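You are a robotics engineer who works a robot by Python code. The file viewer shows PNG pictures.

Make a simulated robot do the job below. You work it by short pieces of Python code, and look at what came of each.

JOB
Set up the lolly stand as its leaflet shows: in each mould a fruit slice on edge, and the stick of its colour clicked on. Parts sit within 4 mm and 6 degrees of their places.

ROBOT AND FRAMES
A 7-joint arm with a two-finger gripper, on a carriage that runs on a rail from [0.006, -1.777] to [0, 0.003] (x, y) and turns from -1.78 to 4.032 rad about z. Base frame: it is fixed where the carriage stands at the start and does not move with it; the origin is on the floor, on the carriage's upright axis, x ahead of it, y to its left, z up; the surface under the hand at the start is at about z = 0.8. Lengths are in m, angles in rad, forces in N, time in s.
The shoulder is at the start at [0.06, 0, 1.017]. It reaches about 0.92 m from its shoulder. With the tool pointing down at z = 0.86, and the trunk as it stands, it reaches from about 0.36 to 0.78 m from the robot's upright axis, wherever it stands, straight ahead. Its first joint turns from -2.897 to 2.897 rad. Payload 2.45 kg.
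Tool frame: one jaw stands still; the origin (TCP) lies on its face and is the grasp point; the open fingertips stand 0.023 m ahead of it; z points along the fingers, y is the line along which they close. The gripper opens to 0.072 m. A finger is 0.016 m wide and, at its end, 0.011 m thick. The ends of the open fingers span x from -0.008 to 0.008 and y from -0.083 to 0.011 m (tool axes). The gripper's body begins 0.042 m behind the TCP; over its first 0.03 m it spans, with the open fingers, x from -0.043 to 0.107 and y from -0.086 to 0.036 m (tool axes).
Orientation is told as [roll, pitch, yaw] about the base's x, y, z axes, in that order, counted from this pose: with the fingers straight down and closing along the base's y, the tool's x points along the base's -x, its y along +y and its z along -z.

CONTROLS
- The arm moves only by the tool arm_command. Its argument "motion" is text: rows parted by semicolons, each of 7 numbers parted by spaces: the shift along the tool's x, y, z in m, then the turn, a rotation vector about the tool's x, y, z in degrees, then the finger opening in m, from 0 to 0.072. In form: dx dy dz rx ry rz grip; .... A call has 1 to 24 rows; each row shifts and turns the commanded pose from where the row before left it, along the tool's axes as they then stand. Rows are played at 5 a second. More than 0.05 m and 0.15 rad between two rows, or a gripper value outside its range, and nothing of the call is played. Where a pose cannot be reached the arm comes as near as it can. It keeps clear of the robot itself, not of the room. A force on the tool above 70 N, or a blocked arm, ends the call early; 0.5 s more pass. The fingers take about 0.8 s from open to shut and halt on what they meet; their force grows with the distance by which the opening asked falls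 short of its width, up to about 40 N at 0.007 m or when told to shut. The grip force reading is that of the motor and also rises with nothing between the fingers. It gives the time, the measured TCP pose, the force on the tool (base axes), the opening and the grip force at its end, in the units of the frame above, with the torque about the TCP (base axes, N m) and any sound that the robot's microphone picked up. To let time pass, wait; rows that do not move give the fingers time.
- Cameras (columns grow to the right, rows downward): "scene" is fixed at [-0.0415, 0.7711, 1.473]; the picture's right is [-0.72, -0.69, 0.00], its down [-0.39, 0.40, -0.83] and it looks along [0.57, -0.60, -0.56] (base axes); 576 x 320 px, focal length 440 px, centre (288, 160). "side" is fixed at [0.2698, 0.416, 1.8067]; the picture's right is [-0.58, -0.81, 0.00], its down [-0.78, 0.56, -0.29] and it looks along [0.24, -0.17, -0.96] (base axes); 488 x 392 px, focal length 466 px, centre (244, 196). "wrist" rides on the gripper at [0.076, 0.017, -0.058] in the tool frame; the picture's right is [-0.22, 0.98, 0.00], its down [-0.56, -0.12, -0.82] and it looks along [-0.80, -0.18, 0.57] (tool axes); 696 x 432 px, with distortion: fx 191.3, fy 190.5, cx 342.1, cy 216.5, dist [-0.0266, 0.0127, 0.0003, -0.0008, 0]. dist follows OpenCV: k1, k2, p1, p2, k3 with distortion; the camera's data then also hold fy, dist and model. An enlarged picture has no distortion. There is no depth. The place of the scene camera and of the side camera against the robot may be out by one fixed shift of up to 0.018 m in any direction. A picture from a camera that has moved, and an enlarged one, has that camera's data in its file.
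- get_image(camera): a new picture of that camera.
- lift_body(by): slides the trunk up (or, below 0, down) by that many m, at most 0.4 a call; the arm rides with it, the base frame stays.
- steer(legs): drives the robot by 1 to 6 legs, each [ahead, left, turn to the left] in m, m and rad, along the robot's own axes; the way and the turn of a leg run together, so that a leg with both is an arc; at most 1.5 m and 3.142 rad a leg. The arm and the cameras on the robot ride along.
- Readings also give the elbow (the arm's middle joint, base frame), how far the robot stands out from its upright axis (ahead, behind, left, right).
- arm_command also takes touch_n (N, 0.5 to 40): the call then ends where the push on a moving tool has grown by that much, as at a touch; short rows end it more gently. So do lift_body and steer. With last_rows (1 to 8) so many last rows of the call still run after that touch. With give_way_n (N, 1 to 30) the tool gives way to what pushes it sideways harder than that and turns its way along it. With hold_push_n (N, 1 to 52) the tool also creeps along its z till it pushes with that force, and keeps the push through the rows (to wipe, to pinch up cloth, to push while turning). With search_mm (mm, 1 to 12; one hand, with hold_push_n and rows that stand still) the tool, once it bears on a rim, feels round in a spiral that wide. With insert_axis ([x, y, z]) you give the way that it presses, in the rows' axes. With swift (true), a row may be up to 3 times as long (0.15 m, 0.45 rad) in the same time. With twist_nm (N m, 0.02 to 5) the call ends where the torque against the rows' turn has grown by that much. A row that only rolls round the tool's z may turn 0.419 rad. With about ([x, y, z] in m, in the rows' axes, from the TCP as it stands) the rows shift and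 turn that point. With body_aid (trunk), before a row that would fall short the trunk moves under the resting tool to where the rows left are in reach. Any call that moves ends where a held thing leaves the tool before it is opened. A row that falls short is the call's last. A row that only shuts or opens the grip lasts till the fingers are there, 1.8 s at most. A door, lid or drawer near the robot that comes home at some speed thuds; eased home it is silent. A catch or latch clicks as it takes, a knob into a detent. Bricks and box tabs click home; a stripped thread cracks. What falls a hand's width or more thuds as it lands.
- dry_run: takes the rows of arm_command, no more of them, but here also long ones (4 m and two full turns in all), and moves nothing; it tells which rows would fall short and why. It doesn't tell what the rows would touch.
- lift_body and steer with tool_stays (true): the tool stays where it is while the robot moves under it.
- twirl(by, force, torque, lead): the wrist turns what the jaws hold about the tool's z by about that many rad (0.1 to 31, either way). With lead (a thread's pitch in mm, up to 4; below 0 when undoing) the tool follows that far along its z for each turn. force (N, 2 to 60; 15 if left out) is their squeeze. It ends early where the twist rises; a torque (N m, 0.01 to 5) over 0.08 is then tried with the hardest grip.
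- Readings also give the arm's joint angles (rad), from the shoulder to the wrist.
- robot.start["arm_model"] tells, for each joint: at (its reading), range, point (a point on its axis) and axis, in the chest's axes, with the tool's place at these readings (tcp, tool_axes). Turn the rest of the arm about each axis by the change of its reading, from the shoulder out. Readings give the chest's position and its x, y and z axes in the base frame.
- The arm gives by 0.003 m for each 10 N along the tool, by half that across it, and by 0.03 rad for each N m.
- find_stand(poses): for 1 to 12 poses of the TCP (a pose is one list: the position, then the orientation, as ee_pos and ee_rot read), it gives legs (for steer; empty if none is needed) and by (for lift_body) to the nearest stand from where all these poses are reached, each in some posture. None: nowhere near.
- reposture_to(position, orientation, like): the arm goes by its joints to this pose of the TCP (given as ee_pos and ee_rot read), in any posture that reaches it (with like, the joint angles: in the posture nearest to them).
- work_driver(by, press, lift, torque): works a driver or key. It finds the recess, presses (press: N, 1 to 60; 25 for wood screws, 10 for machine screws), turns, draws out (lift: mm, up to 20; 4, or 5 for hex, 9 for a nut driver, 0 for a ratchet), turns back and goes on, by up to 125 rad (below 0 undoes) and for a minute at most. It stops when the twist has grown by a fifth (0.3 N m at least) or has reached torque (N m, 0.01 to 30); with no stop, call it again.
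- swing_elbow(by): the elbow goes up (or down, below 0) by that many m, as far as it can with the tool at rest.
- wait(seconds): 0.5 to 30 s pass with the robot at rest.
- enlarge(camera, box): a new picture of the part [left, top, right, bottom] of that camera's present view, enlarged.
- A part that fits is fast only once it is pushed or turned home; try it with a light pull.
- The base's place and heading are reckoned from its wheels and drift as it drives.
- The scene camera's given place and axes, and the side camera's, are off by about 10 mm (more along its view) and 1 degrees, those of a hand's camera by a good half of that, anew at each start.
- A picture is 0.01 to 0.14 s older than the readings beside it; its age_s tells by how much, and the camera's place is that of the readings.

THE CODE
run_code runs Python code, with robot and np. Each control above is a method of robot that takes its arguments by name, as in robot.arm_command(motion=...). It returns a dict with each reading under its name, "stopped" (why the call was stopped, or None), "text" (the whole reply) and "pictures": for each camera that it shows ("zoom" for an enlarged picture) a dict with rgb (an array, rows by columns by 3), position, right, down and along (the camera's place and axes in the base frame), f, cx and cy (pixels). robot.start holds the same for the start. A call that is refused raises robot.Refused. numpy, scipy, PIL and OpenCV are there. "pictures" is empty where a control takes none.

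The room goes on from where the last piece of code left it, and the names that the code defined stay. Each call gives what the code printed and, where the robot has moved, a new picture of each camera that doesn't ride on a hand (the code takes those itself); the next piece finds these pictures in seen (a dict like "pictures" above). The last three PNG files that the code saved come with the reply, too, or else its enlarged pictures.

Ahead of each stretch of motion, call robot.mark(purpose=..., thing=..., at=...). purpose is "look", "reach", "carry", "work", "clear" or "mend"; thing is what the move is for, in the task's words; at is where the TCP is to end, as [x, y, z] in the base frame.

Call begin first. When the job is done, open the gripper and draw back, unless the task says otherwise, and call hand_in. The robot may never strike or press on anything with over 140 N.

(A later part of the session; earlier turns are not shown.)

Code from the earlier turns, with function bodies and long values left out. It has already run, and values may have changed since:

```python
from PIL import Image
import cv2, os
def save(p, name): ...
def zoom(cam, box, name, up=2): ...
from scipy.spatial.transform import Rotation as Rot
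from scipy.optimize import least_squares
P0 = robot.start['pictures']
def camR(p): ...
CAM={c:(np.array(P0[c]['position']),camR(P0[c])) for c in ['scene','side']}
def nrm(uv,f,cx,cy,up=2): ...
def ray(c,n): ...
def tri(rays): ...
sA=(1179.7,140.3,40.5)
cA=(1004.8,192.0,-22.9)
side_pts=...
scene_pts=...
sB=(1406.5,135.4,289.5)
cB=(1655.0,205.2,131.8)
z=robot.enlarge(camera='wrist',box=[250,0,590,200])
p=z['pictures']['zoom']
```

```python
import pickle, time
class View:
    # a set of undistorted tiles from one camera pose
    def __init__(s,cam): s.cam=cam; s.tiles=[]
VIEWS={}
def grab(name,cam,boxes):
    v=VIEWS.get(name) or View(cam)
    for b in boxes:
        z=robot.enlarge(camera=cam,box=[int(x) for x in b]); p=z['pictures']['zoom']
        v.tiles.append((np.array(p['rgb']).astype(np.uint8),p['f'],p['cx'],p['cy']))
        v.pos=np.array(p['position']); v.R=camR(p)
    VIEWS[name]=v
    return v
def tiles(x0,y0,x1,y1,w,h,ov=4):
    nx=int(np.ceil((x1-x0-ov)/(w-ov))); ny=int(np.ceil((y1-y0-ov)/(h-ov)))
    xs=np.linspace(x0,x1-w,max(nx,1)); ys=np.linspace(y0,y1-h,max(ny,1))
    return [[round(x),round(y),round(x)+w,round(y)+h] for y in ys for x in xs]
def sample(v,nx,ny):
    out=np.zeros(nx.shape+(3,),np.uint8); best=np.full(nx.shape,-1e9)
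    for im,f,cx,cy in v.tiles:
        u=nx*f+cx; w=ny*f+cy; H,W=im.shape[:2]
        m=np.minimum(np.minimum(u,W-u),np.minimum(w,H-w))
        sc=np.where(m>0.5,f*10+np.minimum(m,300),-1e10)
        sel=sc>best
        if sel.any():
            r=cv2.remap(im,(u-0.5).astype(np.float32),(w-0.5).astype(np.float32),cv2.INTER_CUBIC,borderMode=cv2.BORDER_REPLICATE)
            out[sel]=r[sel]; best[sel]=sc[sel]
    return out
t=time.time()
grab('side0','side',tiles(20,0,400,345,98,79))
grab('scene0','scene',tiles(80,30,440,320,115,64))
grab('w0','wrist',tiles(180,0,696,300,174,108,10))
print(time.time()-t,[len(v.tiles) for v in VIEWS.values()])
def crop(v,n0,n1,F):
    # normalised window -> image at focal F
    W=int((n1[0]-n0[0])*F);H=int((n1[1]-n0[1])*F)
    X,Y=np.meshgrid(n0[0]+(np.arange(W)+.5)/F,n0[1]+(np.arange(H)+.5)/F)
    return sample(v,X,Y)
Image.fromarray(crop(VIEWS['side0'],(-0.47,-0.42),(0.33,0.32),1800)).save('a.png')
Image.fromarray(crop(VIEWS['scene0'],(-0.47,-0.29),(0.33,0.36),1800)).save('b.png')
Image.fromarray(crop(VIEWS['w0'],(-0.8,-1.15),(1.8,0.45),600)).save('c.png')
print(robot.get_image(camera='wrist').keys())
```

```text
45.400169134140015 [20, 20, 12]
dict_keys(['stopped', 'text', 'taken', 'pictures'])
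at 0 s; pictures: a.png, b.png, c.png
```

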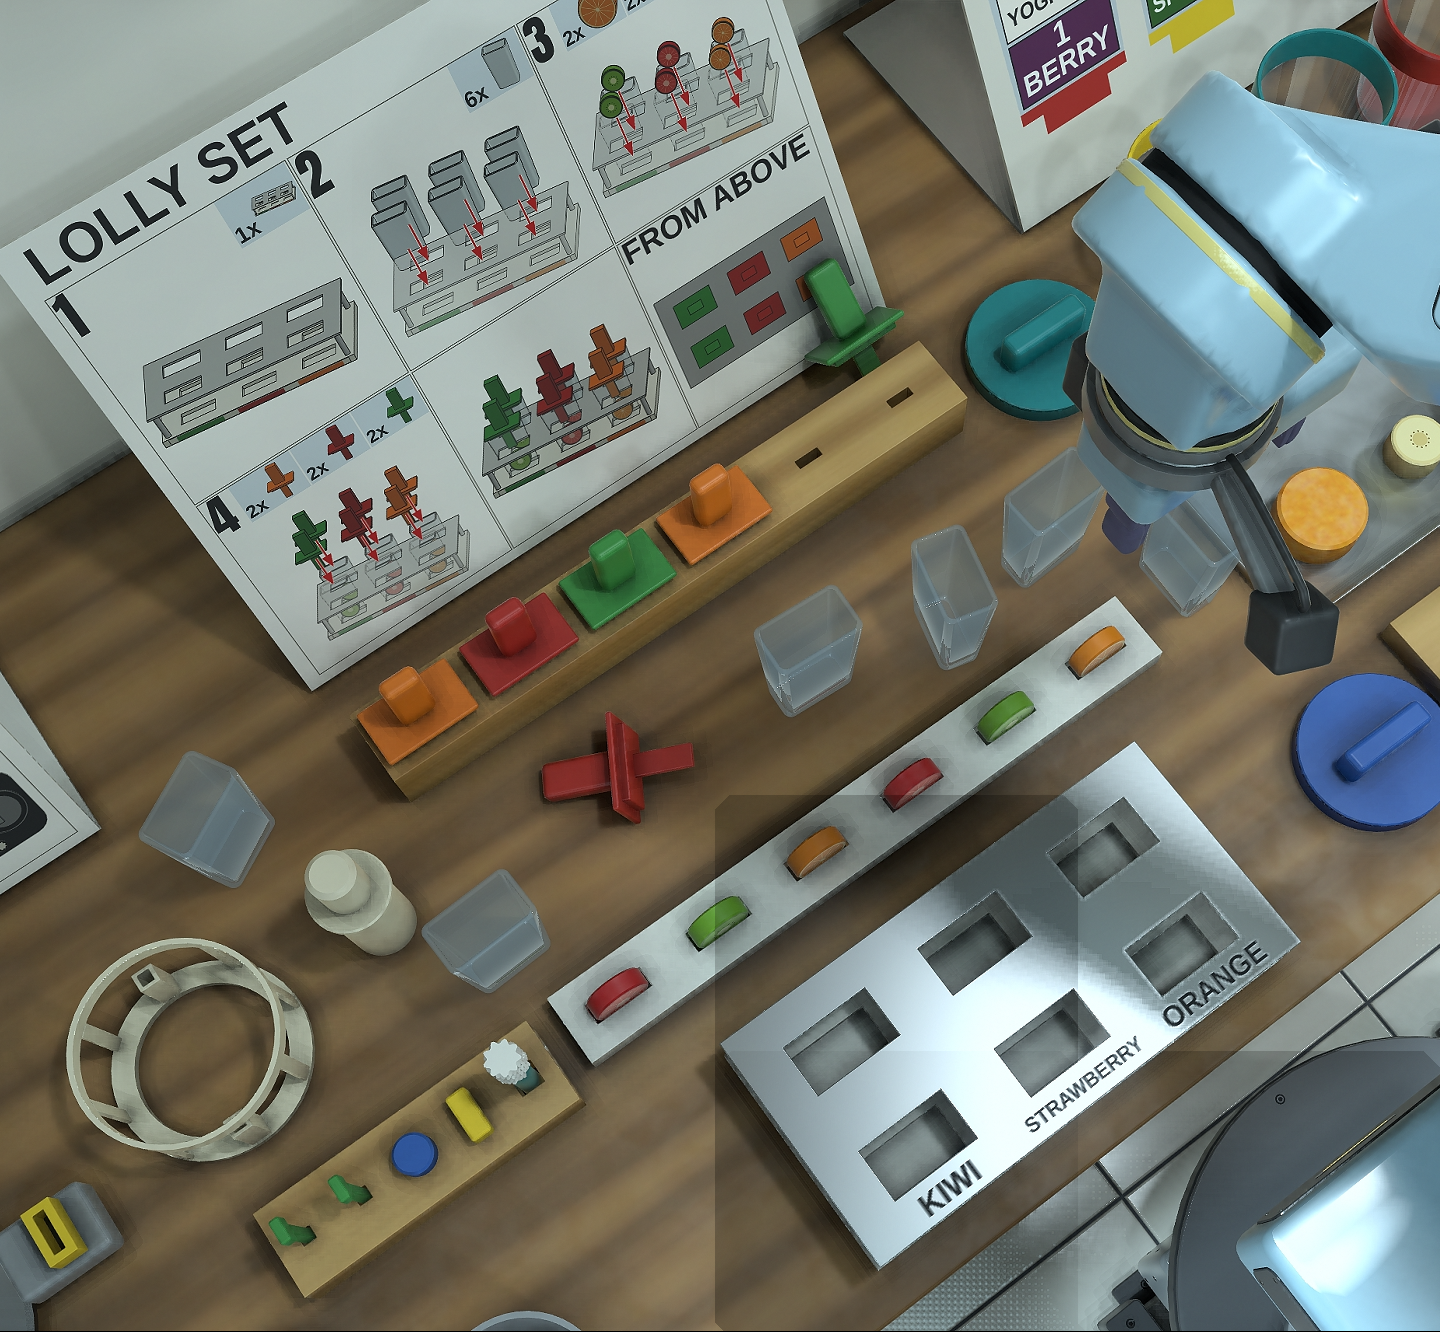

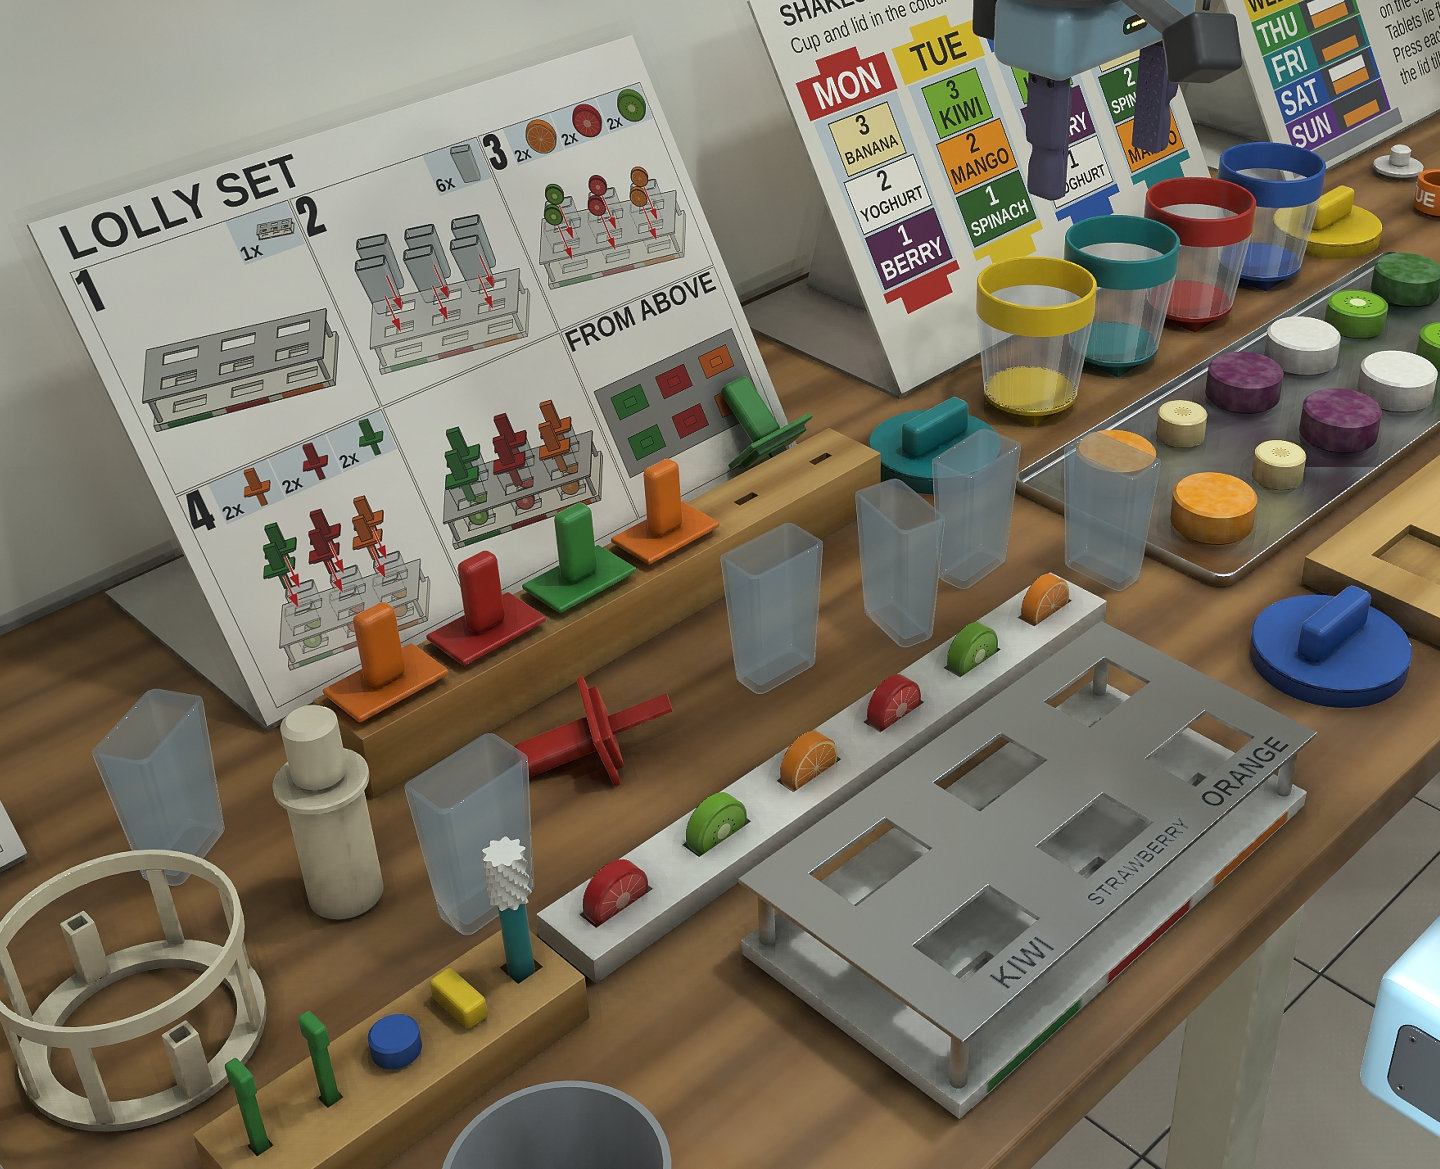

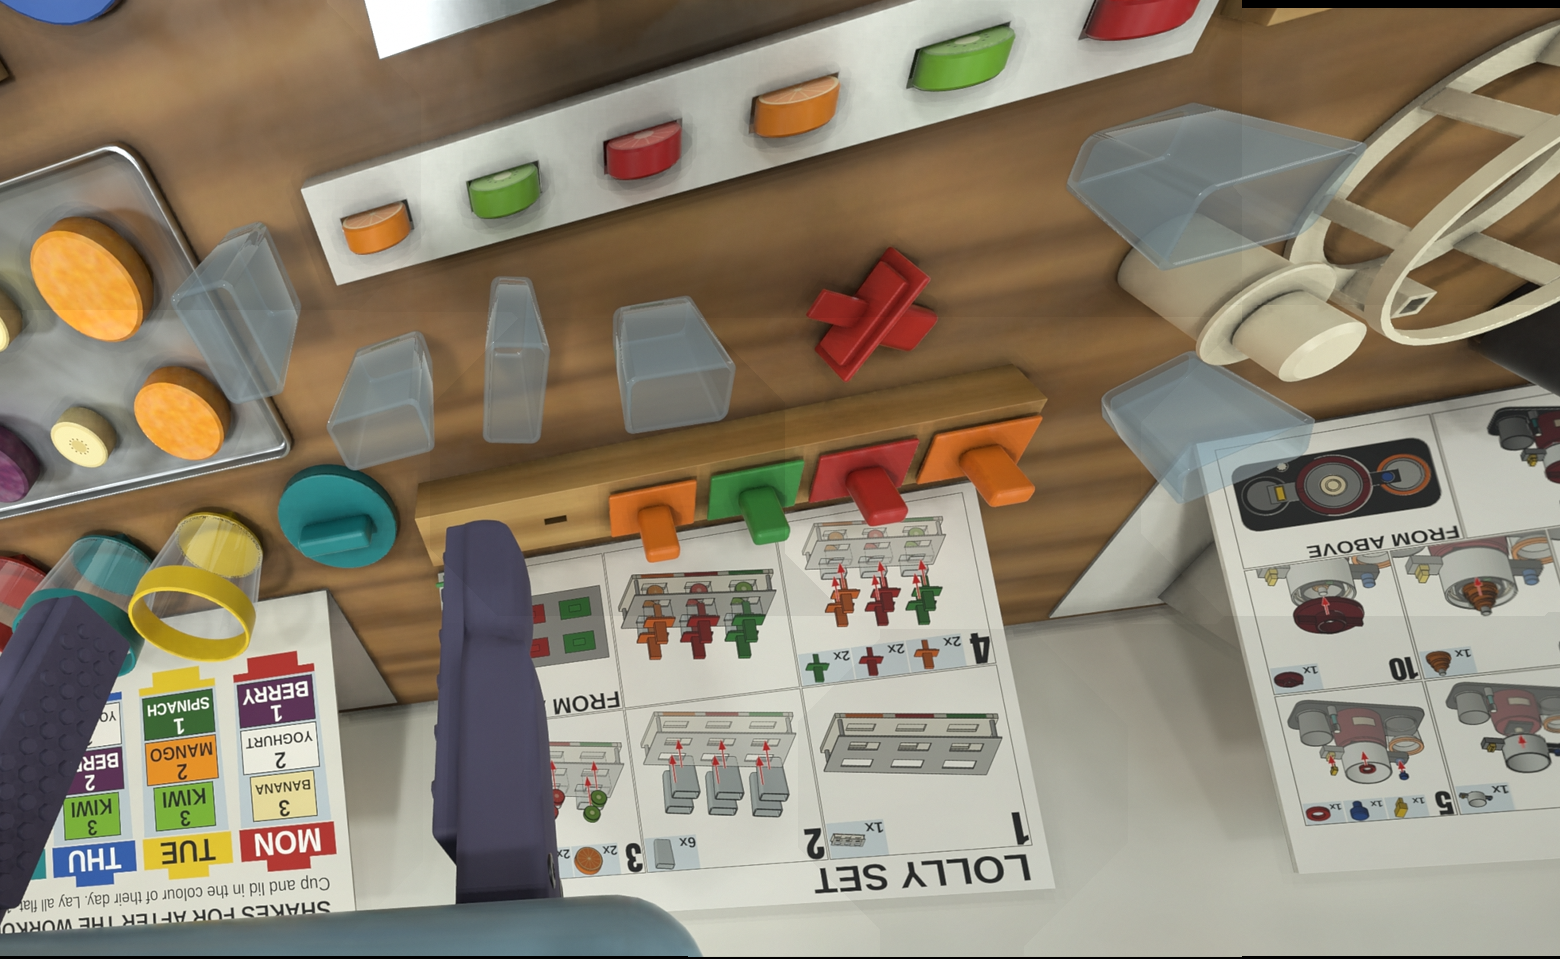

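```python
R0=np.diag([-1.,1,-1])
def toolR(rpy): return Rot.from_euler('xyz',rpy).as_matrix()@R0
def toRpy(R): return Rot.from_matrix(R@R0.T).as_euler('xyz')
st=robot.start
print(st['ee_pos'],st['ee_rot'])
Rt=toolR(st['ee_rot']); pt=np.array(st['ee_pos'])
v=VIEWS['w0']
HEp=Rt.T@(v.pos-pt); HER=Rt.T@v.R
print(HEp,HER.T)
OBS={}  # (view,pt)->n
def addobs(view,win,d,sig=1.5):
    (x0,y0),F=win
    for k,uv in d.items(): OBS[(view,k)]=(np.array([x0+uv[0]/F,y0+uv[1]/F]),sig/F)
addobs('side0',((-0.47,-0.42),1800),dict(rFL=(720,1044),rFR=(1135,741),rNR=(1301,941),rNL=(878,1268),tFR=(1116,596),tNR=(1163,651),tFL=(547,998),tNL=(594,1063),hNR=(967,399),hFR=(919,341),s5=(808,458),s6=(900,397),lBL=(312,690),lc1=(411,371),lc2=(615,248),lLM=(196,503),lTLi=(45,298),lT1=(287,160),lT2=(520,25),shBL=(1024,231),ban1=(1420,438),oL=(101,828),
  Kf0=(783,1050),Kf1=(865,988),Kf2=(900,1035),Kf3=(819,1095),Kn0=(859,1152),Kn1=(941,1090),Kn2=(978,1139),Kn3=(896,1201),Of0=(1047,854),Of1=(1123,797),Of2=(1160,840),Of3=(1083,898)))
addobs('scene0',((-0.47,-0.29),1800),dict(rFL=(739,881),rFR=(1102,623),rNR=(1317,735),rNL=(965,1040),tNR=(1106,599),tFL=(537,916),tNL=(594,965),hNR=(880,453),hFR=(832,429),hNL=(366,741),s5=(746,499),s6=(821,459),lBL=(267,726),lTL=(27,222),lc1=(384,408),lc2=(559,332),lLM=(176,494),lTLi=(70,271),lT1=(293,200),lT2=(479,137),shBL=(901,394),ban1=(1279,454),ban2=(1183,411),oL=(24,860),
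  Kf0=(808,874),Kf1=(886,818),Kf2=(932,848),Kf3=(856,905),Kn0=(912,945),Kn1=(988,884),Kn2=(1040,917),Kn3=(964,979),Of0=(1044,700),Of1=(1105,657),Of2=(1150,682),Of3=(1090,727)))
addobs('w0',((-0.8,-1.15),600),dict(rFR=(381,58),tFR=(337,285),tNR=(301,189),tFL=(1194,53),hNR=(416,518),hNL=(1047,401),s5=(556,520),lBL=(971,483),lTL=(1055,888),lc1=(800,688),lc2=(625,710),lLM=(998,663),lTLi=(1037,846),lT1=(826,859),lT2=(642,873),shBL=(326,591),ban2=(78,438),oL=(1197,446)))
PLANES=[['rFL','rFR','rNR','rNL']+[a+b+str(i) for a in 'KSO' for b in 'fn' for i in range(4)],['tFR','tNR','tFL','tNL'],['hNR','hFR','hNL','s5','s6']]
CAL=np.zeros(18); PTS={}; VC={}
def campose(name,cal=None,vc=None):
    cal=CAL if cal is None else cal; vc=VC if vc is None else vc
    v=VIEWS[name]
    if v.cam=='wrist':
        c=cal[12:18]; Rt=v.R@HER.T; pt=v.pos-Rt@HEp
        if name in vc:
            e=vc[name]; pt=pt+e[:3]; Rt=Rot.from_rotvec(e[3:]).as_matrix()@Rt
        return pt+Rt@(HEp+c[:3]), Rt@Rot.from_rotvec(c[3:]).as_matrix()@HER
    c=cal[0:6] if v.cam=='scene' else cal[6:12]
    return v.pos+c[:3], Rot.from_rotvec(c[3:]).as_matrix()@v.R
def vray(name,n):
    o,R=campose(name); d=R@np.array([n[0],n[1],1.]); return o,d/np.linalg.norm(d)
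def proj(name,X):
    o,R=campose(name); c=(np.asarray(X)-o)@R; return c[...,:2]/c[...,2:]
TOOLPTS={}  # (view,key)->(point in base frame, n, sigma)
def BA(verbose=True):
    global CAL,PTS,VC
    names=sorted({k for (_,k) in OBS if sum(1 for (_,kk) in OBS if kk==k)>=2})
    wv=sorted({v for (v,_) in OBS if VIEWS[v].cam=='wrist'})
    X0=[PTS[k] if k in PTS else tri([vray(v,OBS[(v,kk)][0]) for (v,kk) in OBS if kk==k])[0] for k in names]
    idx={k:i for i,k in enumerate(names)}
    byv={}
    for (v,k),(n,s) in OBS.items():
        if k in idx: byv.setdefault(v,[]).append((idx[k],n,s))
    byv={v:(np.array([a[0] for a in l]),np.array([a[1] for a in l]),np.array([a[2] for a in l])) for v,l in byv.items()}
    nv=len(wv)
    def f(x,det=False):
        cal=x[:18]; vc={v:x[18+6*i:24+6*i] for i,v in enumerate(wv)}; X=x[18+6*nv:].reshape(-1,3)
        r=[];D={}
        for v,(ii,n,s) in byv.items():
            o,R=campose(v,cal,vc); c=(X[ii]-o)@R; e=(c[:,:2]/c[:,2:]-n)/s[:,None]; r.append(e.ravel()); D[v]=(ii,e)
        for (v,k),(Xb,n,s) in TOOLPTS.items():
            o,R=campose(v,cal,vc); c=(Xb-o)@R; r.append((c[:2]/c[2]-n)/s)
        r.append(cal/np.array([.014]*3+[.012]*3+[.014]*3+[.012]*3+[.004]*3+[.008]*3))
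        for v in wv: r.append(vc[v]/np.array([.0004]*3+[.0008]*3))
        for pl in PLANES:
            ii=[idx[k] for k in pl if k in idx]
            if len(ii)>1: r.append((X[ii,2]-X[ii,2].mean())/0.0002)
        return D if det else np.concatenate(r)
    x0=np.concatenate([CAL]+[VC.get(v,np.zeros(6)) for v in wv]+[np.ravel(X0)])
    s=least_squares(f,x0,loss='soft_l1',f_scale=1.5,x_scale=0.001)
    x=s.x; CAL=x[:18]; VC={v:x[18+6*i:24+6*i] for i,v in enumerate(wv)}; X=x[18+6*nv:].reshape(-1,3); PTS={k:X[i] for k,i in idx.items()}
    cov=np.linalg.inv(s.jac.T@s.jac); sd=np.sqrt(np.diag(cov))
    if verbose:
        print('cal',CAL.reshape(3,6)); print('sd',sd[:18].reshape(3,6))
        for v,(ii,e) in f(x,True).items():
            print(v,'rms',np.sqrt((e**2).mean()).round(2),[(names[i],ee.round(1).tolist()) for i,ee in zip(ii,e) if np.abs(ee).max()>2], VC.get(v,''))
    return {k:sd[18+6*nv+3*i:21+6*nv+3*i] for k,i in idx.items()}
sd=BA()
for k in PTS: print(k,PTS[k],sd[k])
```

```text
[0.4569, 0.1275, 1.1343] [0.001, 0.0, 0.0]
[ 0.0744  0.0165 -0.0574] [[-0.2204  0.9754  0.0015]
 [-0.5602 -0.1253 -0.8188]
 [-0.7985 -0.1813  0.574 ]]
cal [[-0.0034  0.0092 -0.0052  0.0003 -0.0055  0.0108]
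 [-0.0013 -0.0057 -0.0072 -0.0097 -0.0097 -0.0116]
 [-0.0004 -0.0002 -0.001  -0.0004 -0.0045 -0.0004]]
sd [[0.0081 0.0101 0.0062 0.0028 0.0056 0.0063]
 [0.0069 0.0062 0.0095 0.0044 0.0071 0.0062]
 [0.0038 0.0039 0.0039 0.0038 0.0061 0.0062]]
side0 rms 0.56 [] 
scene0 rms 0.63 [] 
w0 rms 0.71 [] [ 0. -0.  0.  0. -0.  0.]
Kf0 [0.4017 0.3515 0.8532] [0.0046 0.0047 0.0075]
Kf1 [0.4021 0.2974 0.8532] [0.0046 0.0044 0.0075]
Kf2 [0.3714 0.2973 0.8532] [0.0045 0.0044 0.0075]
Kf3 [0.3715 0.3501 0.8532] [0.0045 0.0047 0.0075]
Kn0 [0.3358 0.3504 0.8532] [0.0045 0.0047 0.0075]
Kn1 [0.336  0.2971 0.8532] [0.0044 0.0044 0.0075]
Kn2 [0.3048 0.2967 0.8532] [0.0045 0.0044 0.0075]
Kn3 [0.3051 0.3495 0.8532] [0.0045 0.0047 0.0075]
Of0 [0.4029 0.1735 0.8532] [0.0045 0.0042 0.0075]
Of1 [0.4032 0.1202 0.8532] [0.0045 0.0044 0.0075]
Of2 [0.3724 0.1198 0.8532] [0.0045 0.0044 0.0075]
Of3 [0.372  0.1733 0.8532] [0.0044 0.0042 0.0075]
ban1 [ 0.4784 -0.1776  0.8207] [0.0055 0.0076 0.0082]
ban2 [ 0.5481 -0.1626  0.8329] [0.0063 0.0088 0.0088]
hFR [0.7014 0.0342 0.8399] [0.0072 0.0055 0.0078]
hNL [0.6524 0.4361 0.8399] [0.0067 0.0057 0.0078]
hNR [0.6539 0.035  0.8399] [0.0066 0.0054 0.0078]
lBL [0.745  0.4477 0.8014] [0.0079 0.006  0.0085]
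lLM [0.8126 0.4391 0.9251] [0.0086 0.0061 0.0071]
lT1 [0.8795 0.3031 1.0378] [0.0093 0.0053 0.006 ]
lT2 [0.8801 0.1664 1.0376] [0.0093 0.0052 0.006 ]
lTL [0.8957 0.4488 1.0658] [0.0096 0.0064 0.0059]
lTLi [0.8777 0.4398 1.0407] [0.0093 0.0062 0.006 ]
lc1 [0.8135 0.3033 0.9237] [0.0085 0.0051 0.007 ]
lc2 [0.8123 0.1697 0.9247] [0.0085 0.005  0.007 ]
oL [0.7441 0.5914 0.8002] [0.0081 0.0076 0.0086]
rFL [0.4231 0.3767 0.8532] [0.0048 0.0049 0.0075]
rFR [0.4249 0.0945 0.8532] [0.0046 0.0044 0.0075]
rNL [0.283  0.3756 0.8532] [0.0046 0.0049 0.0075]
rNR [0.2841 0.0945 0.8532] [0.0045 0.0046 0.0075]
s5 [0.6781 0.1346 0.8399] [0.0069 0.0047 0.0078]
s6 [0.6783 0.0666 0.8399] [0.0069 0.0052 0.0078]
shBL [ 0.7433 -0.0826  0.8024] [0.0082 0.007  0.0087]
tFL [0.5071 0.437  0.8132] [0.0054 0.0055 0.0079]
tFR [0.5086 0.0332 0.8132] [0.0052 0.0051 0.0079]
tNL [0.4621 0.4369 0.8132] [0.0051 0.0055 0.0079]
tNR [0.4649 0.0329 0.8133] [0.0049 0.0051 0.0079]
at 0 s; pictures: none, as the robot has not moved
```

```python
def planeview(name,o,ex,ey,w,h,res):
    # image of plane: centre o, right ex, down ey
    W=int(round(w/res));H=int(round(h/res))
    U,V=np.meshgrid((np.arange(W)+.5-W/2)*res,(np.arange(H)+.5-H/2)*res)
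    X=np.asarray(o)+U[...,None]*np.asarray(ex)+V[...,None]*np.asarray(ey)
    n=proj(name,X); return sample(VIEWS[name],n[...,0],n[...,1])
def top(name,c,w,h,res,grid=0.01):
    # right = -y, down = -x
    im=planeview(name,c,[0,-1,0],[-1,0,0],w,h,res).copy(); H,W=im.shape[:2]
    if grid:
        for y in np.arange(np.ceil((c[1]-w/2)/grid),np.floor((c[1]+w/2)/grid)+1)*grid:
            u=int(round(W/2-(y-c[1])/res-.5)); cv2.line(im,(u,0),(u,8),(255,255,0),1); cv2.putText(im,'%d'%round(y*1000),(u-12,20),0,0.35,(255,255,0),1)
        for x in np.arange(np.ceil((c[0]-h/2)/grid),np.floor((c[0]+h/2)/grid)+1)*grid:
            u=int(round(H/2-(x-c[0])/res-.5)); cv2.line(im,(0,u),(8,u),(255,255,0),1); cv2.putText(im,'%d'%round(x*1000),(10,u+4),0,0.35,(255,255,0),1)
    return im
def sv(im,name): Image.fromarray(im).save(name)
def N(win,uv): return np.array([win[0][0]+uv[0]/win[1],win[0][1]+uv[1]/win[1]])
WS=((-0.47,-0.42),1800);WC=((-0.47,-0.29),1800);WW=((-0.8,-1.15),600)
for a,b,c in [((755,631),(722,556),(732,421)),((836,586),(792,522),(622,433))]:
    print(tri([vray('side0',N(WS,a)),vray('scene0',N(WC,b)),vray('w0',N(WW,c))]))
for nm,fn in zip(['side0','scene0','w0'],['a.png','b.png','c.png']):
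    sv(top(nm,[0.6,0.28,0.887],0.7,0.36,0.0005,0.02),fn)
```

```text
(array([0.5891, 0.2347, 0.8902]), [np.float64(0.0010308522577604509), np.float64(0.0014536224304182851), np.float64(0.0014820241667150515)])
(array([0.5875, 0.1799, 0.8853]), [np.float64(0.0016548771550421546), np.float64(0.0007499013806721046), np.float64(0.001338456600862791)])
at 0 s; pictures: a.png, b.png, c.png
```

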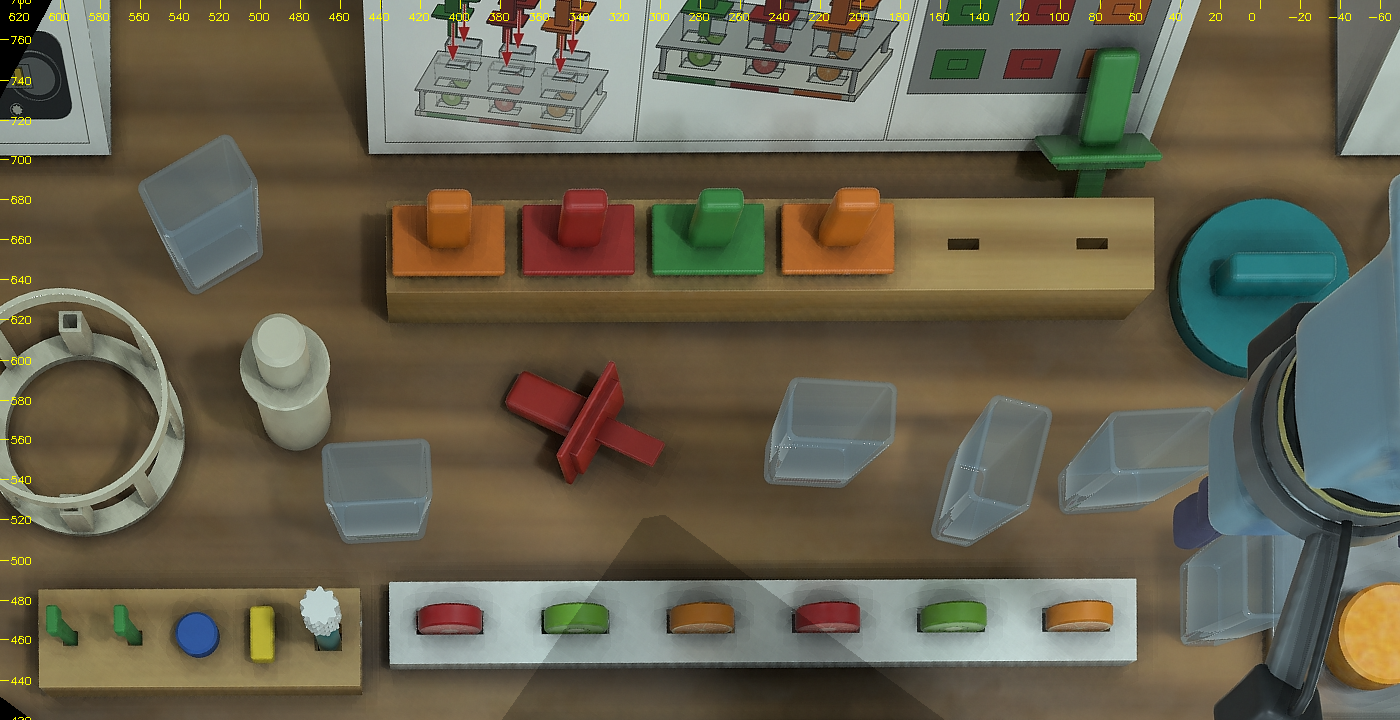

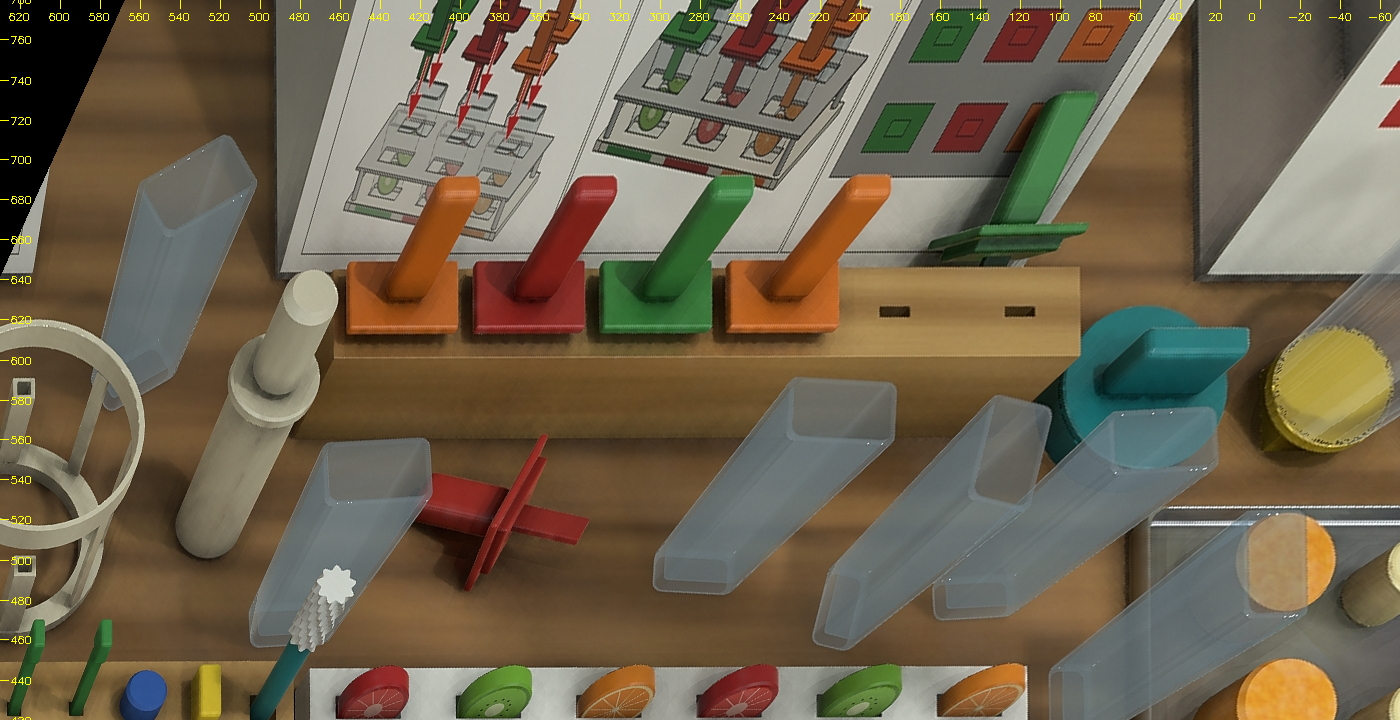

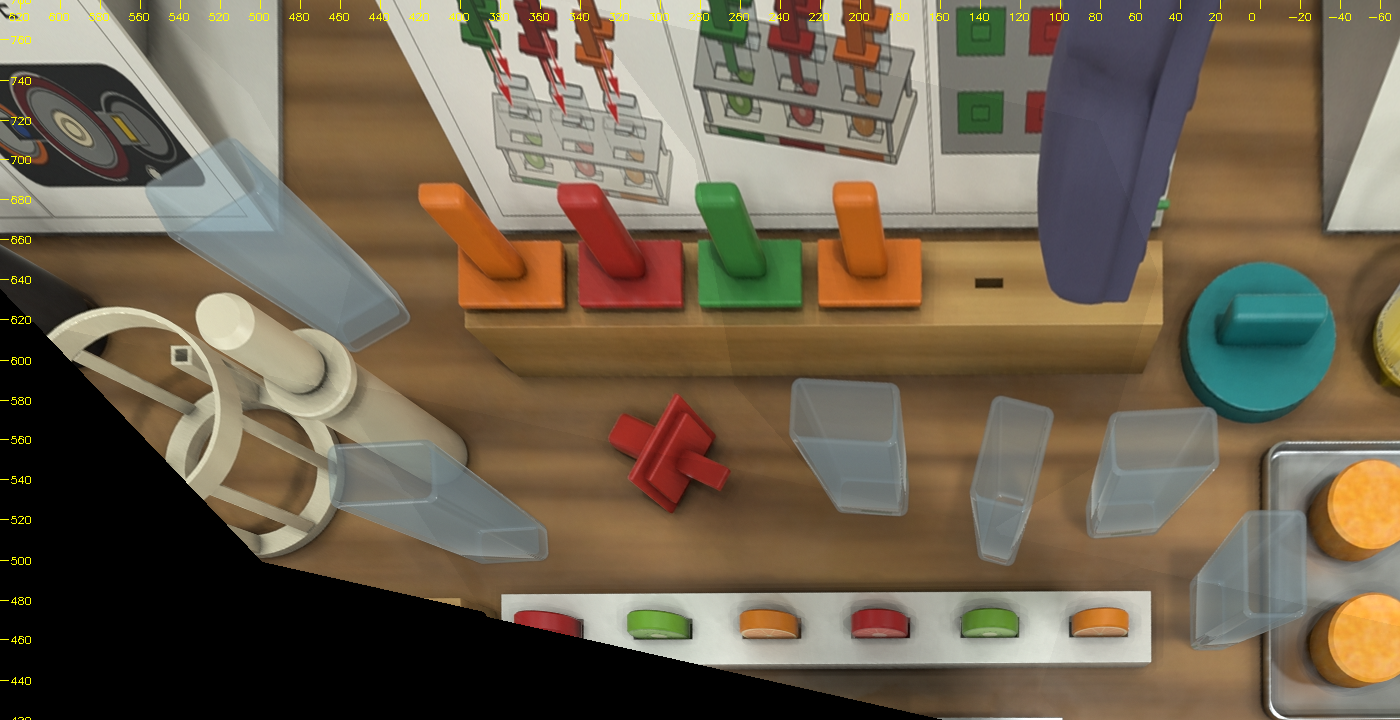

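```python
grab('scene0','scene',[[315,0,411,54],[315,30,411,84]])
grab('w0','wrist',tiles(120,150,400,310,116,72,10))
def overlay(im,name,win,pts,col=(255,255,0),close=False,line=True):
    n=proj(name,np.asarray(pts)); uv=(n-np.array(win[0]))*win[1]-0.5
    q=np.round(uv*16).astype(np.int32)
    if line: cv2.polylines(im,[q.reshape(-1,1,2)],close,col,1,cv2.LINE_AA,4)
    else:
        for a in q: cv2.circle(im,tuple(int(t) for t in a),32,col,1,cv2.LINE_AA,4)
def viewtool(name):
    v=VIEWS[name]; Rt=v.R@HER.T; return v.pos-Rt@HEp,Rt
def fingerboxes(im,name,win,p,R,w):
    for y0,y1 in [(0,0.011),(-w,-w-0.011)]:
        for z in [0.023,0.0]:
            overlay(im,name,win,[p+R@np.array(a) for a in [(-.008,y0,z),(.008,y0,z),(.008,y1,z),(-.008,y1,z)]],close=True,col=(255,255,0) if z else (0,255,255))
p,R=viewtool('w0')
win=((-1.15,-0.4),800); im=crop(VIEWS['w0'],win[0],(0.35,0.5),800); fingerboxes(im,'w0',win,p,R,0.072); sv(im,'a.png')
win=((0.04,-0.37),5000); im=crop(VIEWS['scene0'],win[0],(0.25,-0.16),5000); fingerboxes(im,'scene0',win,p,R,0.072); sv(im,'b.png')
win=((0.1,-0.3),4000); im=crop(VIEWS['side0'],win[0],(0.33,-0.03),4000); fingerboxes(im,'side0',win,p,R,0.072); sv(im,'c.png')
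```

```text
at 0 s; pictures: a.png, b.png, c.png
```

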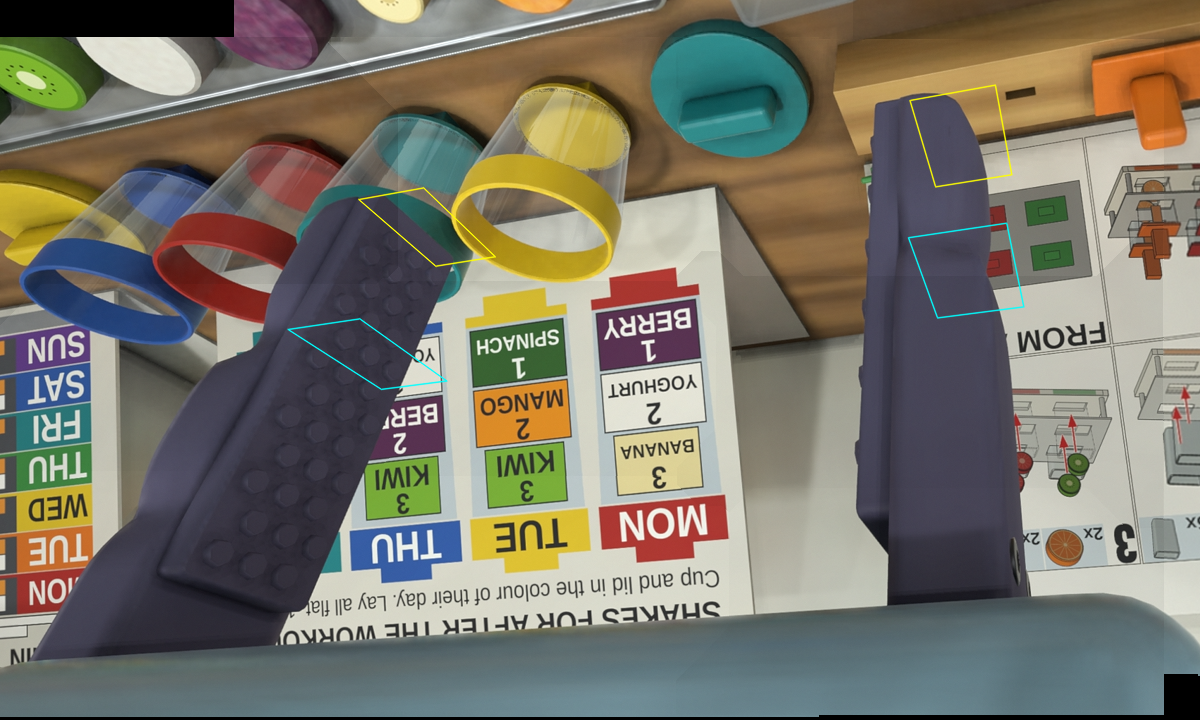

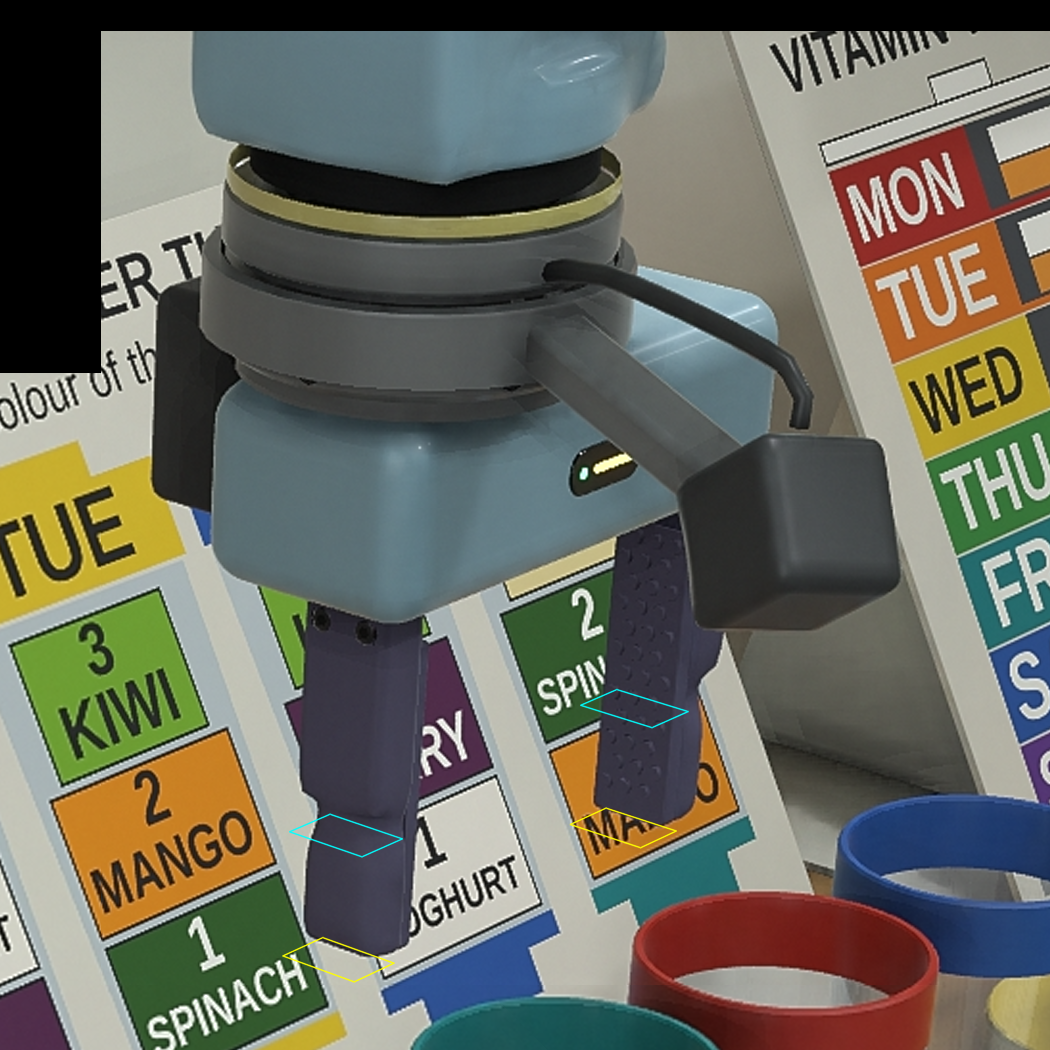

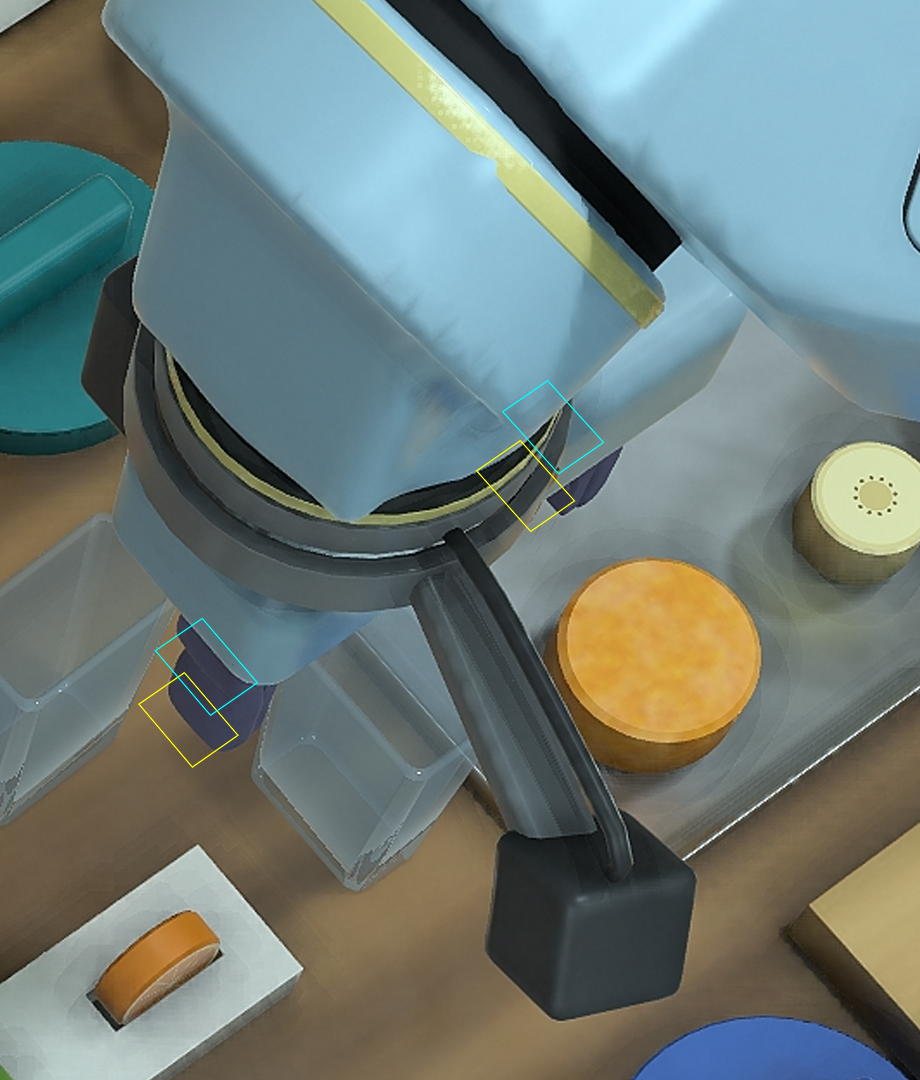

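```python
p,R=viewtool('w0')
def tp(view,key,win,uv,loc,p,R,smm):
    X=p+R@np.array(loc); o,Rc=campose(view); d=((X-o)@Rc)[2]
    TOOLPTS[(view,key)]=(X,N(win,uv),smm/1000/d)
win=((-1.15,-0.4),800)
tp('w0','f+',win,(875,103),(.008,0,.023),p,R,0.6)
tp('w0','m+',win,(368,197),(.008,-.0723,.023),p,R,1.0)
tp('w0','m-',win,(447,262),(-.008,-.0723,.023),p,R,1.0)
win=((0.04,-0.37),5000)
tp('scene0','f+',win,(408,945),(.008,0,.023),p,R,1.0)
tp('scene0','m+',win,(662,823),(.008,-.0723,.023),p,R,1.0)
tp('scene0','m-',win,(596,806),(-.008,-.0723,.023),p,R,1.0)
sd=BA()
for k in ['rFL','rFR','rNL','rNR','s5','lBL','tFR']: print(k,PTS[k],sd[k])
for (v,k),(X,n,s) in TOOLPTS.items(): print(v,k,(proj(v,X)-n)/s)
# ---- kinematics
AM=robot.start['arm_model']; Q0=np.array(AM['at']); QR=np.array(AM['range'])
def fk(q,chest=np.array([0.0015,0.0007,1.0166])):
    Rr=np.eye(3); t=np.zeros(3); pts=[]
    for i in range(7):
        a=np.array(AM['axis'][i]); a=a/np.linalg.norm(a); c=np.array(AM['point'][i]); pts.append(Rr@c+t+chest)
        Ri=Rot.from_rotvec(a*(q[i]-Q0[i])).as_matrix(); t=t+Rr@(c-Ri@c); Rr=Rr@Ri
    return Rr@np.array(AM['tcp'])+t+chest, Rr@np.array(AM['tool_axes']).T, pts
def ik(p,R,q0):
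    def f(q):
        a,B,_=fk(q); return np.concatenate([(a-p)*100,Rot.from_matrix(B@R.T).as_rotvec()*20,(q-q0)*0.02])
    s=least_squares(f,np.clip(q0,QR[:,0]+1e-3,QR[:,1]-1e-3),bounds=(QR[:,0],QR[:,1])); a,B,_=fk(s.x)
    return s.x,np.linalg.norm(a-p),np.linalg.norm(Rot.from_matrix(B@R.T).as_rotvec())
def RY(yaw,tx=0,ty=0):
    # yaw in deg; then turns about the tool's own x / y in deg
    return Rot.from_euler('z',yaw,degrees=True).as_matrix()@R0@Rot.from_rotvec(np.radians([tx,ty,0])).as_matrix()
# ---- motion
S=dict(p=np.array(st['ee_pos']),R=toolR(st['ee_rot']),g=0.072,last=st)
def fmt(rows): return '; '.join(' '.join('%.5f'%x for x in r) for r in rows)
def torows(poses,p,R):
    rows=[]
    for q,B,g in poses:
        rows.append(list(R.T@(q-p))+list(np.degrees(Rot.from_matrix(R.T@B).as_rotvec()))+[min(max(g,0),0.072)]); p,R=q,B
    return rows
def plan(wps,v=0.2,w=0.65,acc=0.45,blend=0.04,vend=None):
    # wps: list of (p,R,g); corners are rounded; eased at both ends
    W=[(S['p'],S['R'],S['g'])]
    for x in wps:
        W.append((np.array(x[0],float),W[-1][1] if len(x)<2 or x[1] is None else x[1],W[-1][2] if len(x)<3 or x[2] is None else x[2]))
    rv=[Rot.from_matrix(a[1].T@b[1]).as_rotvec() for a,b in zip(W,W[1:])]
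    L=[max(np.linalg.norm(b[0]-a[0]),np.linalg.norm(r)*v/w,1e-5) for a,b,r in zip(W,W[1:],rv)]
    cum=np.r_[0,np.cumsum(L)]
    br=[0]+[min(blend,0.5*L[i],0.5*L[i+1]) for i in range(len(L)-1)]+[0]
    def ramp(s,c,b):
        if b<=0: return max(s-c,0)
        return 0 if s<c-b else (s-c if s>c+b else (s-c+b)**2/(4*b))
    def at(s):
        p=W[0][0].copy();R=W[0][1];g=W[0][2]
        for i in range(len(L)):
            u=(ramp(s,cum[i],br[i])-ramp(s,cum[i+1],br[i+1]))/L[i]
            p=p+u*(W[i+1][0]-W[i][0]); R=R@Rot.from_rotvec(u*rv[i]).as_matrix(); g+=u*(W[i+1][2]-W[i][2])
        return p,R,g
    D=cum[-1]; ss=np.linspace(0,D,400)
    vv=np.minimum(v,np.minimum(np.sqrt(2*acc*ss+1e-6),np.sqrt(2*acc*0.6*(D-ss)+1e-6)))
    tt=np.r_[0,np.cumsum(np.diff(ss)/(0.5*(vv[1:]+vv[:-1])))]
    n=max(1,int(np.ceil(tt[-1]/0.2)))
    return [at(np.interp(tt[-1]*(i+1)/n,tt,ss)) for i in range(n)]
def report(r):
    S['last']=r; p=np.array(r['ee_pos']); R=toolR(r['ee_rot'])
    print('t',r['time_s'],'pos',p,'rpy',np.degrees(r['ee_rot']).round(1),'err mm',((p-S['p'])*1000).round(1),'deg',np.degrees(Rot.from_matrix(R@S['R'].T).as_rotvec()).round(2),'F',r['contact_force'],'T',r['wrist_torque'],'w',r['width'],r['finger_force'],'STOP' if r['stopped'] else '',r['stopped'] or '')
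    known=('time_s','ee_pos','ee_rot','contact_force','wrist_torque','width','finger_force','elbow','trunk','robot x','stands','chest')
    for l in r['text'].split('\n'):
        if not l.startswith(known): print('   ',l)
def play(poses,**kw):
    for i in range(0,len(poses),24):
        ch=poses[i:i+24]
        r=robot.arm_command(motion=fmt(torows(ch,S['p'],S['R'])),**kw)
        S['p'],S['R'],S['g']=ch[-1]
        report(r)
        if r['stopped']:
            S['p']=np.array(r['ee_pos']); S['R']=toolR(r['ee_rot']); break
    return r
def dry(poses):
    r=robot.dry_run(motion=fmt(torows(poses,S['p'],S['R']))); print(r['text']); return r
for nm,p_,R_ in [('On',(0.32,0.147+.026,0.895),RY(0)),('On90',(0.32+.006,0.147,0.895),RY(-90)),('stick1',(0.678,0.405,0.885),RY(0)),('m6',(0.687-.013,0.531+.023,0.89),RY(29,0,-30)),('m6flip',(0.687+.013,0.531-.023,0.89),RY(209,0,30))]:
    print(nm,R_[:,2],ik(np.array(p_),R_,Q0)); dry([(np.array(p_),R_,0.07)])
```

```text
cal [[-0.0004  0.005  -0.0113  0.0014 -0.0067  0.0145]
 [ 0.0007 -0.0065 -0.0159 -0.0082 -0.0103 -0.008 ]
 [-0.0035  0.0033  0.0021 -0.0004 -0.003  -0.0034]]
sd [[0.0072 0.0084 0.0055 0.0027 0.0053 0.0056]
 [0.0064 0.0049 0.0087 0.0043 0.007  0.0056]
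 [0.0011 0.0009 0.0012 0.0036 0.0053 0.0056]]
side0 rms 0.55 [] 
scene0 rms 0.63 [] 
w0 rms 0.76 [('lLM', [-0.5, 2.0])] [ 0.  0. -0. -0. -0.  0.]
rFL [0.4245 0.3781 0.8521] [0.0026 0.0033 0.0042]
rFR [0.4274 0.0984 0.8521] [0.0018 0.0015 0.0042]
rNL [0.2855 0.3765 0.8521] [0.0029 0.0034 0.0042]
rNR [0.2876 0.0979 0.8521] [0.0022 0.0022 0.0042]
s5 [0.6781 0.1392 0.8393] [0.0043 0.0021 0.0048]
lBL [0.7435 0.4498 0.8013] [0.0056 0.0046 0.0056]
tFR [0.5104 0.0381 0.813 ] [0.0025 0.0023 0.0049]
w0 f+ [-0.1817  0.2099]
w0 m+ [ 0.7344 -0.5562]
w0 m- [0.7713 0.27  ]
scene0 f+ [ 1.1981 -0.3689]
scene0 m+ [0.5374 0.7113]
scene0 m- [-0.3919 -0.4286]
On [ 0.  0. -1.] (array([-0.3297,  0.3981,  0.303 ,  2.4882, -0.4955,  0.3407,  0.9184]), np.float64(5.427646203134532e-07), np.float64(4.491053441704716e-06))
every row is in reach
On90 [ 0.  0. -1.] (array([-0.6514,  0.3774, -0.1705,  2.514 ,  0.1671,  0.3033,  1.7519]), np.float64(4.0041350850468964e-07), np.float64(6.069615997698716e-06))
every row is in reach
stick1 [ 0.  0. -1.] (array([-0.5514,  1.4132,  0.3129,  0.2119, -0.8872,  1.832 ,  0.0388]), np.float64(0.002704557249488007), np.float64(0.012259840785855966))
would fall short: row 1 (row 1: the arm is stretched; short by 0.009 m and 0.0 rad; no clear posture reaches the last pose from here; it does with the tool turned by [0.367, -0.367, 0.0] rad about the base axes; with body_aid the robot looks for a place from which the rows are in reach)
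m6 [ 0.4373  0.2424 -0.866 ] (array([-0.729 ,  1.442 ,  0.3619,  0.2119, -0.8541,  1.1664,  0.0358]), np.float64(0.0023492529222735557), np.float64(0.009488924561404748))
would fall short: row 1 (row 1: the arm is stretched; short by 0.008 m and 0.017 rad; no clear posture reaches the last pose from here; it does with the tool turned by [0.262, -0.454, 0.0] rad about the base axes; with body_aid the robot looks for a place from which the rows are in reach)
m6flip [ 0.4373  0.2424 -0.866 ] (array([-0.7694,  1.3218, -0.3617,  0.4959,  0.0393,  0.9727,  3.002 ]), np.float64(1.104099796157719e-06), np.float64(8.146177730473574e-06))
every row is in reach
at 0 s; pictures: scene, side
```

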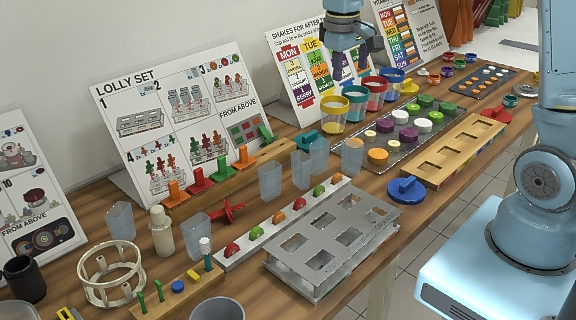

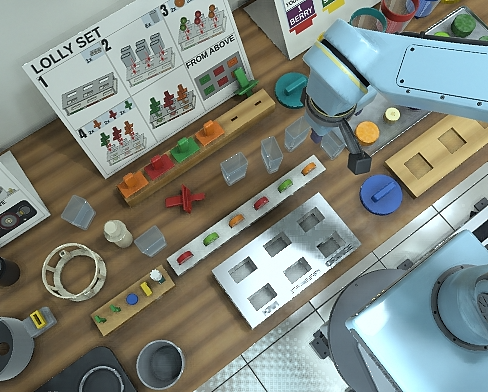

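```python
robot.mark(purpose='reach',thing='mould',at=[0.576,0.240,0.893])
r=play(plan([((0.576,0.240,0.965),RY(-3),0.072)]))
grab('w1','wrist',tiles(0,0,696,290,232,144,10)); grab('w1','wrist',tiles(210,0,440,136,116,72,8))
print(viewtool('w1')[0],np.degrees(toRpy(viewtool('w1')[1])))
WW1=((-1.4,-1.15),500)
sv(crop(VIEWS['w1'],WW1[0],(1.8,0.45),500),'a.png')
sv(top('w1',[0.576,0.212,0.886],0.12,0.08,0.0001),'b.png')
```

```text
t 2.2 pos [0.576  0.2409 0.9655] rpy [-0.1 -0.1 -3. ] err mm [0.  0.9 0.5] deg [-0.12 -0.11 -0.04] F [-0.8, 0.0, 0.3] T [-0.01, -0.03, 0.01] w 0.0723 0.1  
    joint angles: [-0.122, 0.735, 0.51, 1.525, -0.721, 1.159, 0.483]
    joints allow a turn about the tool's z of: [4.538, -3.665]
[0.5762 0.2401 0.9647] [-0.0021 -0.1954 -2.8428]
at 2 s; pictures: scene, side, a.png, b.png
```

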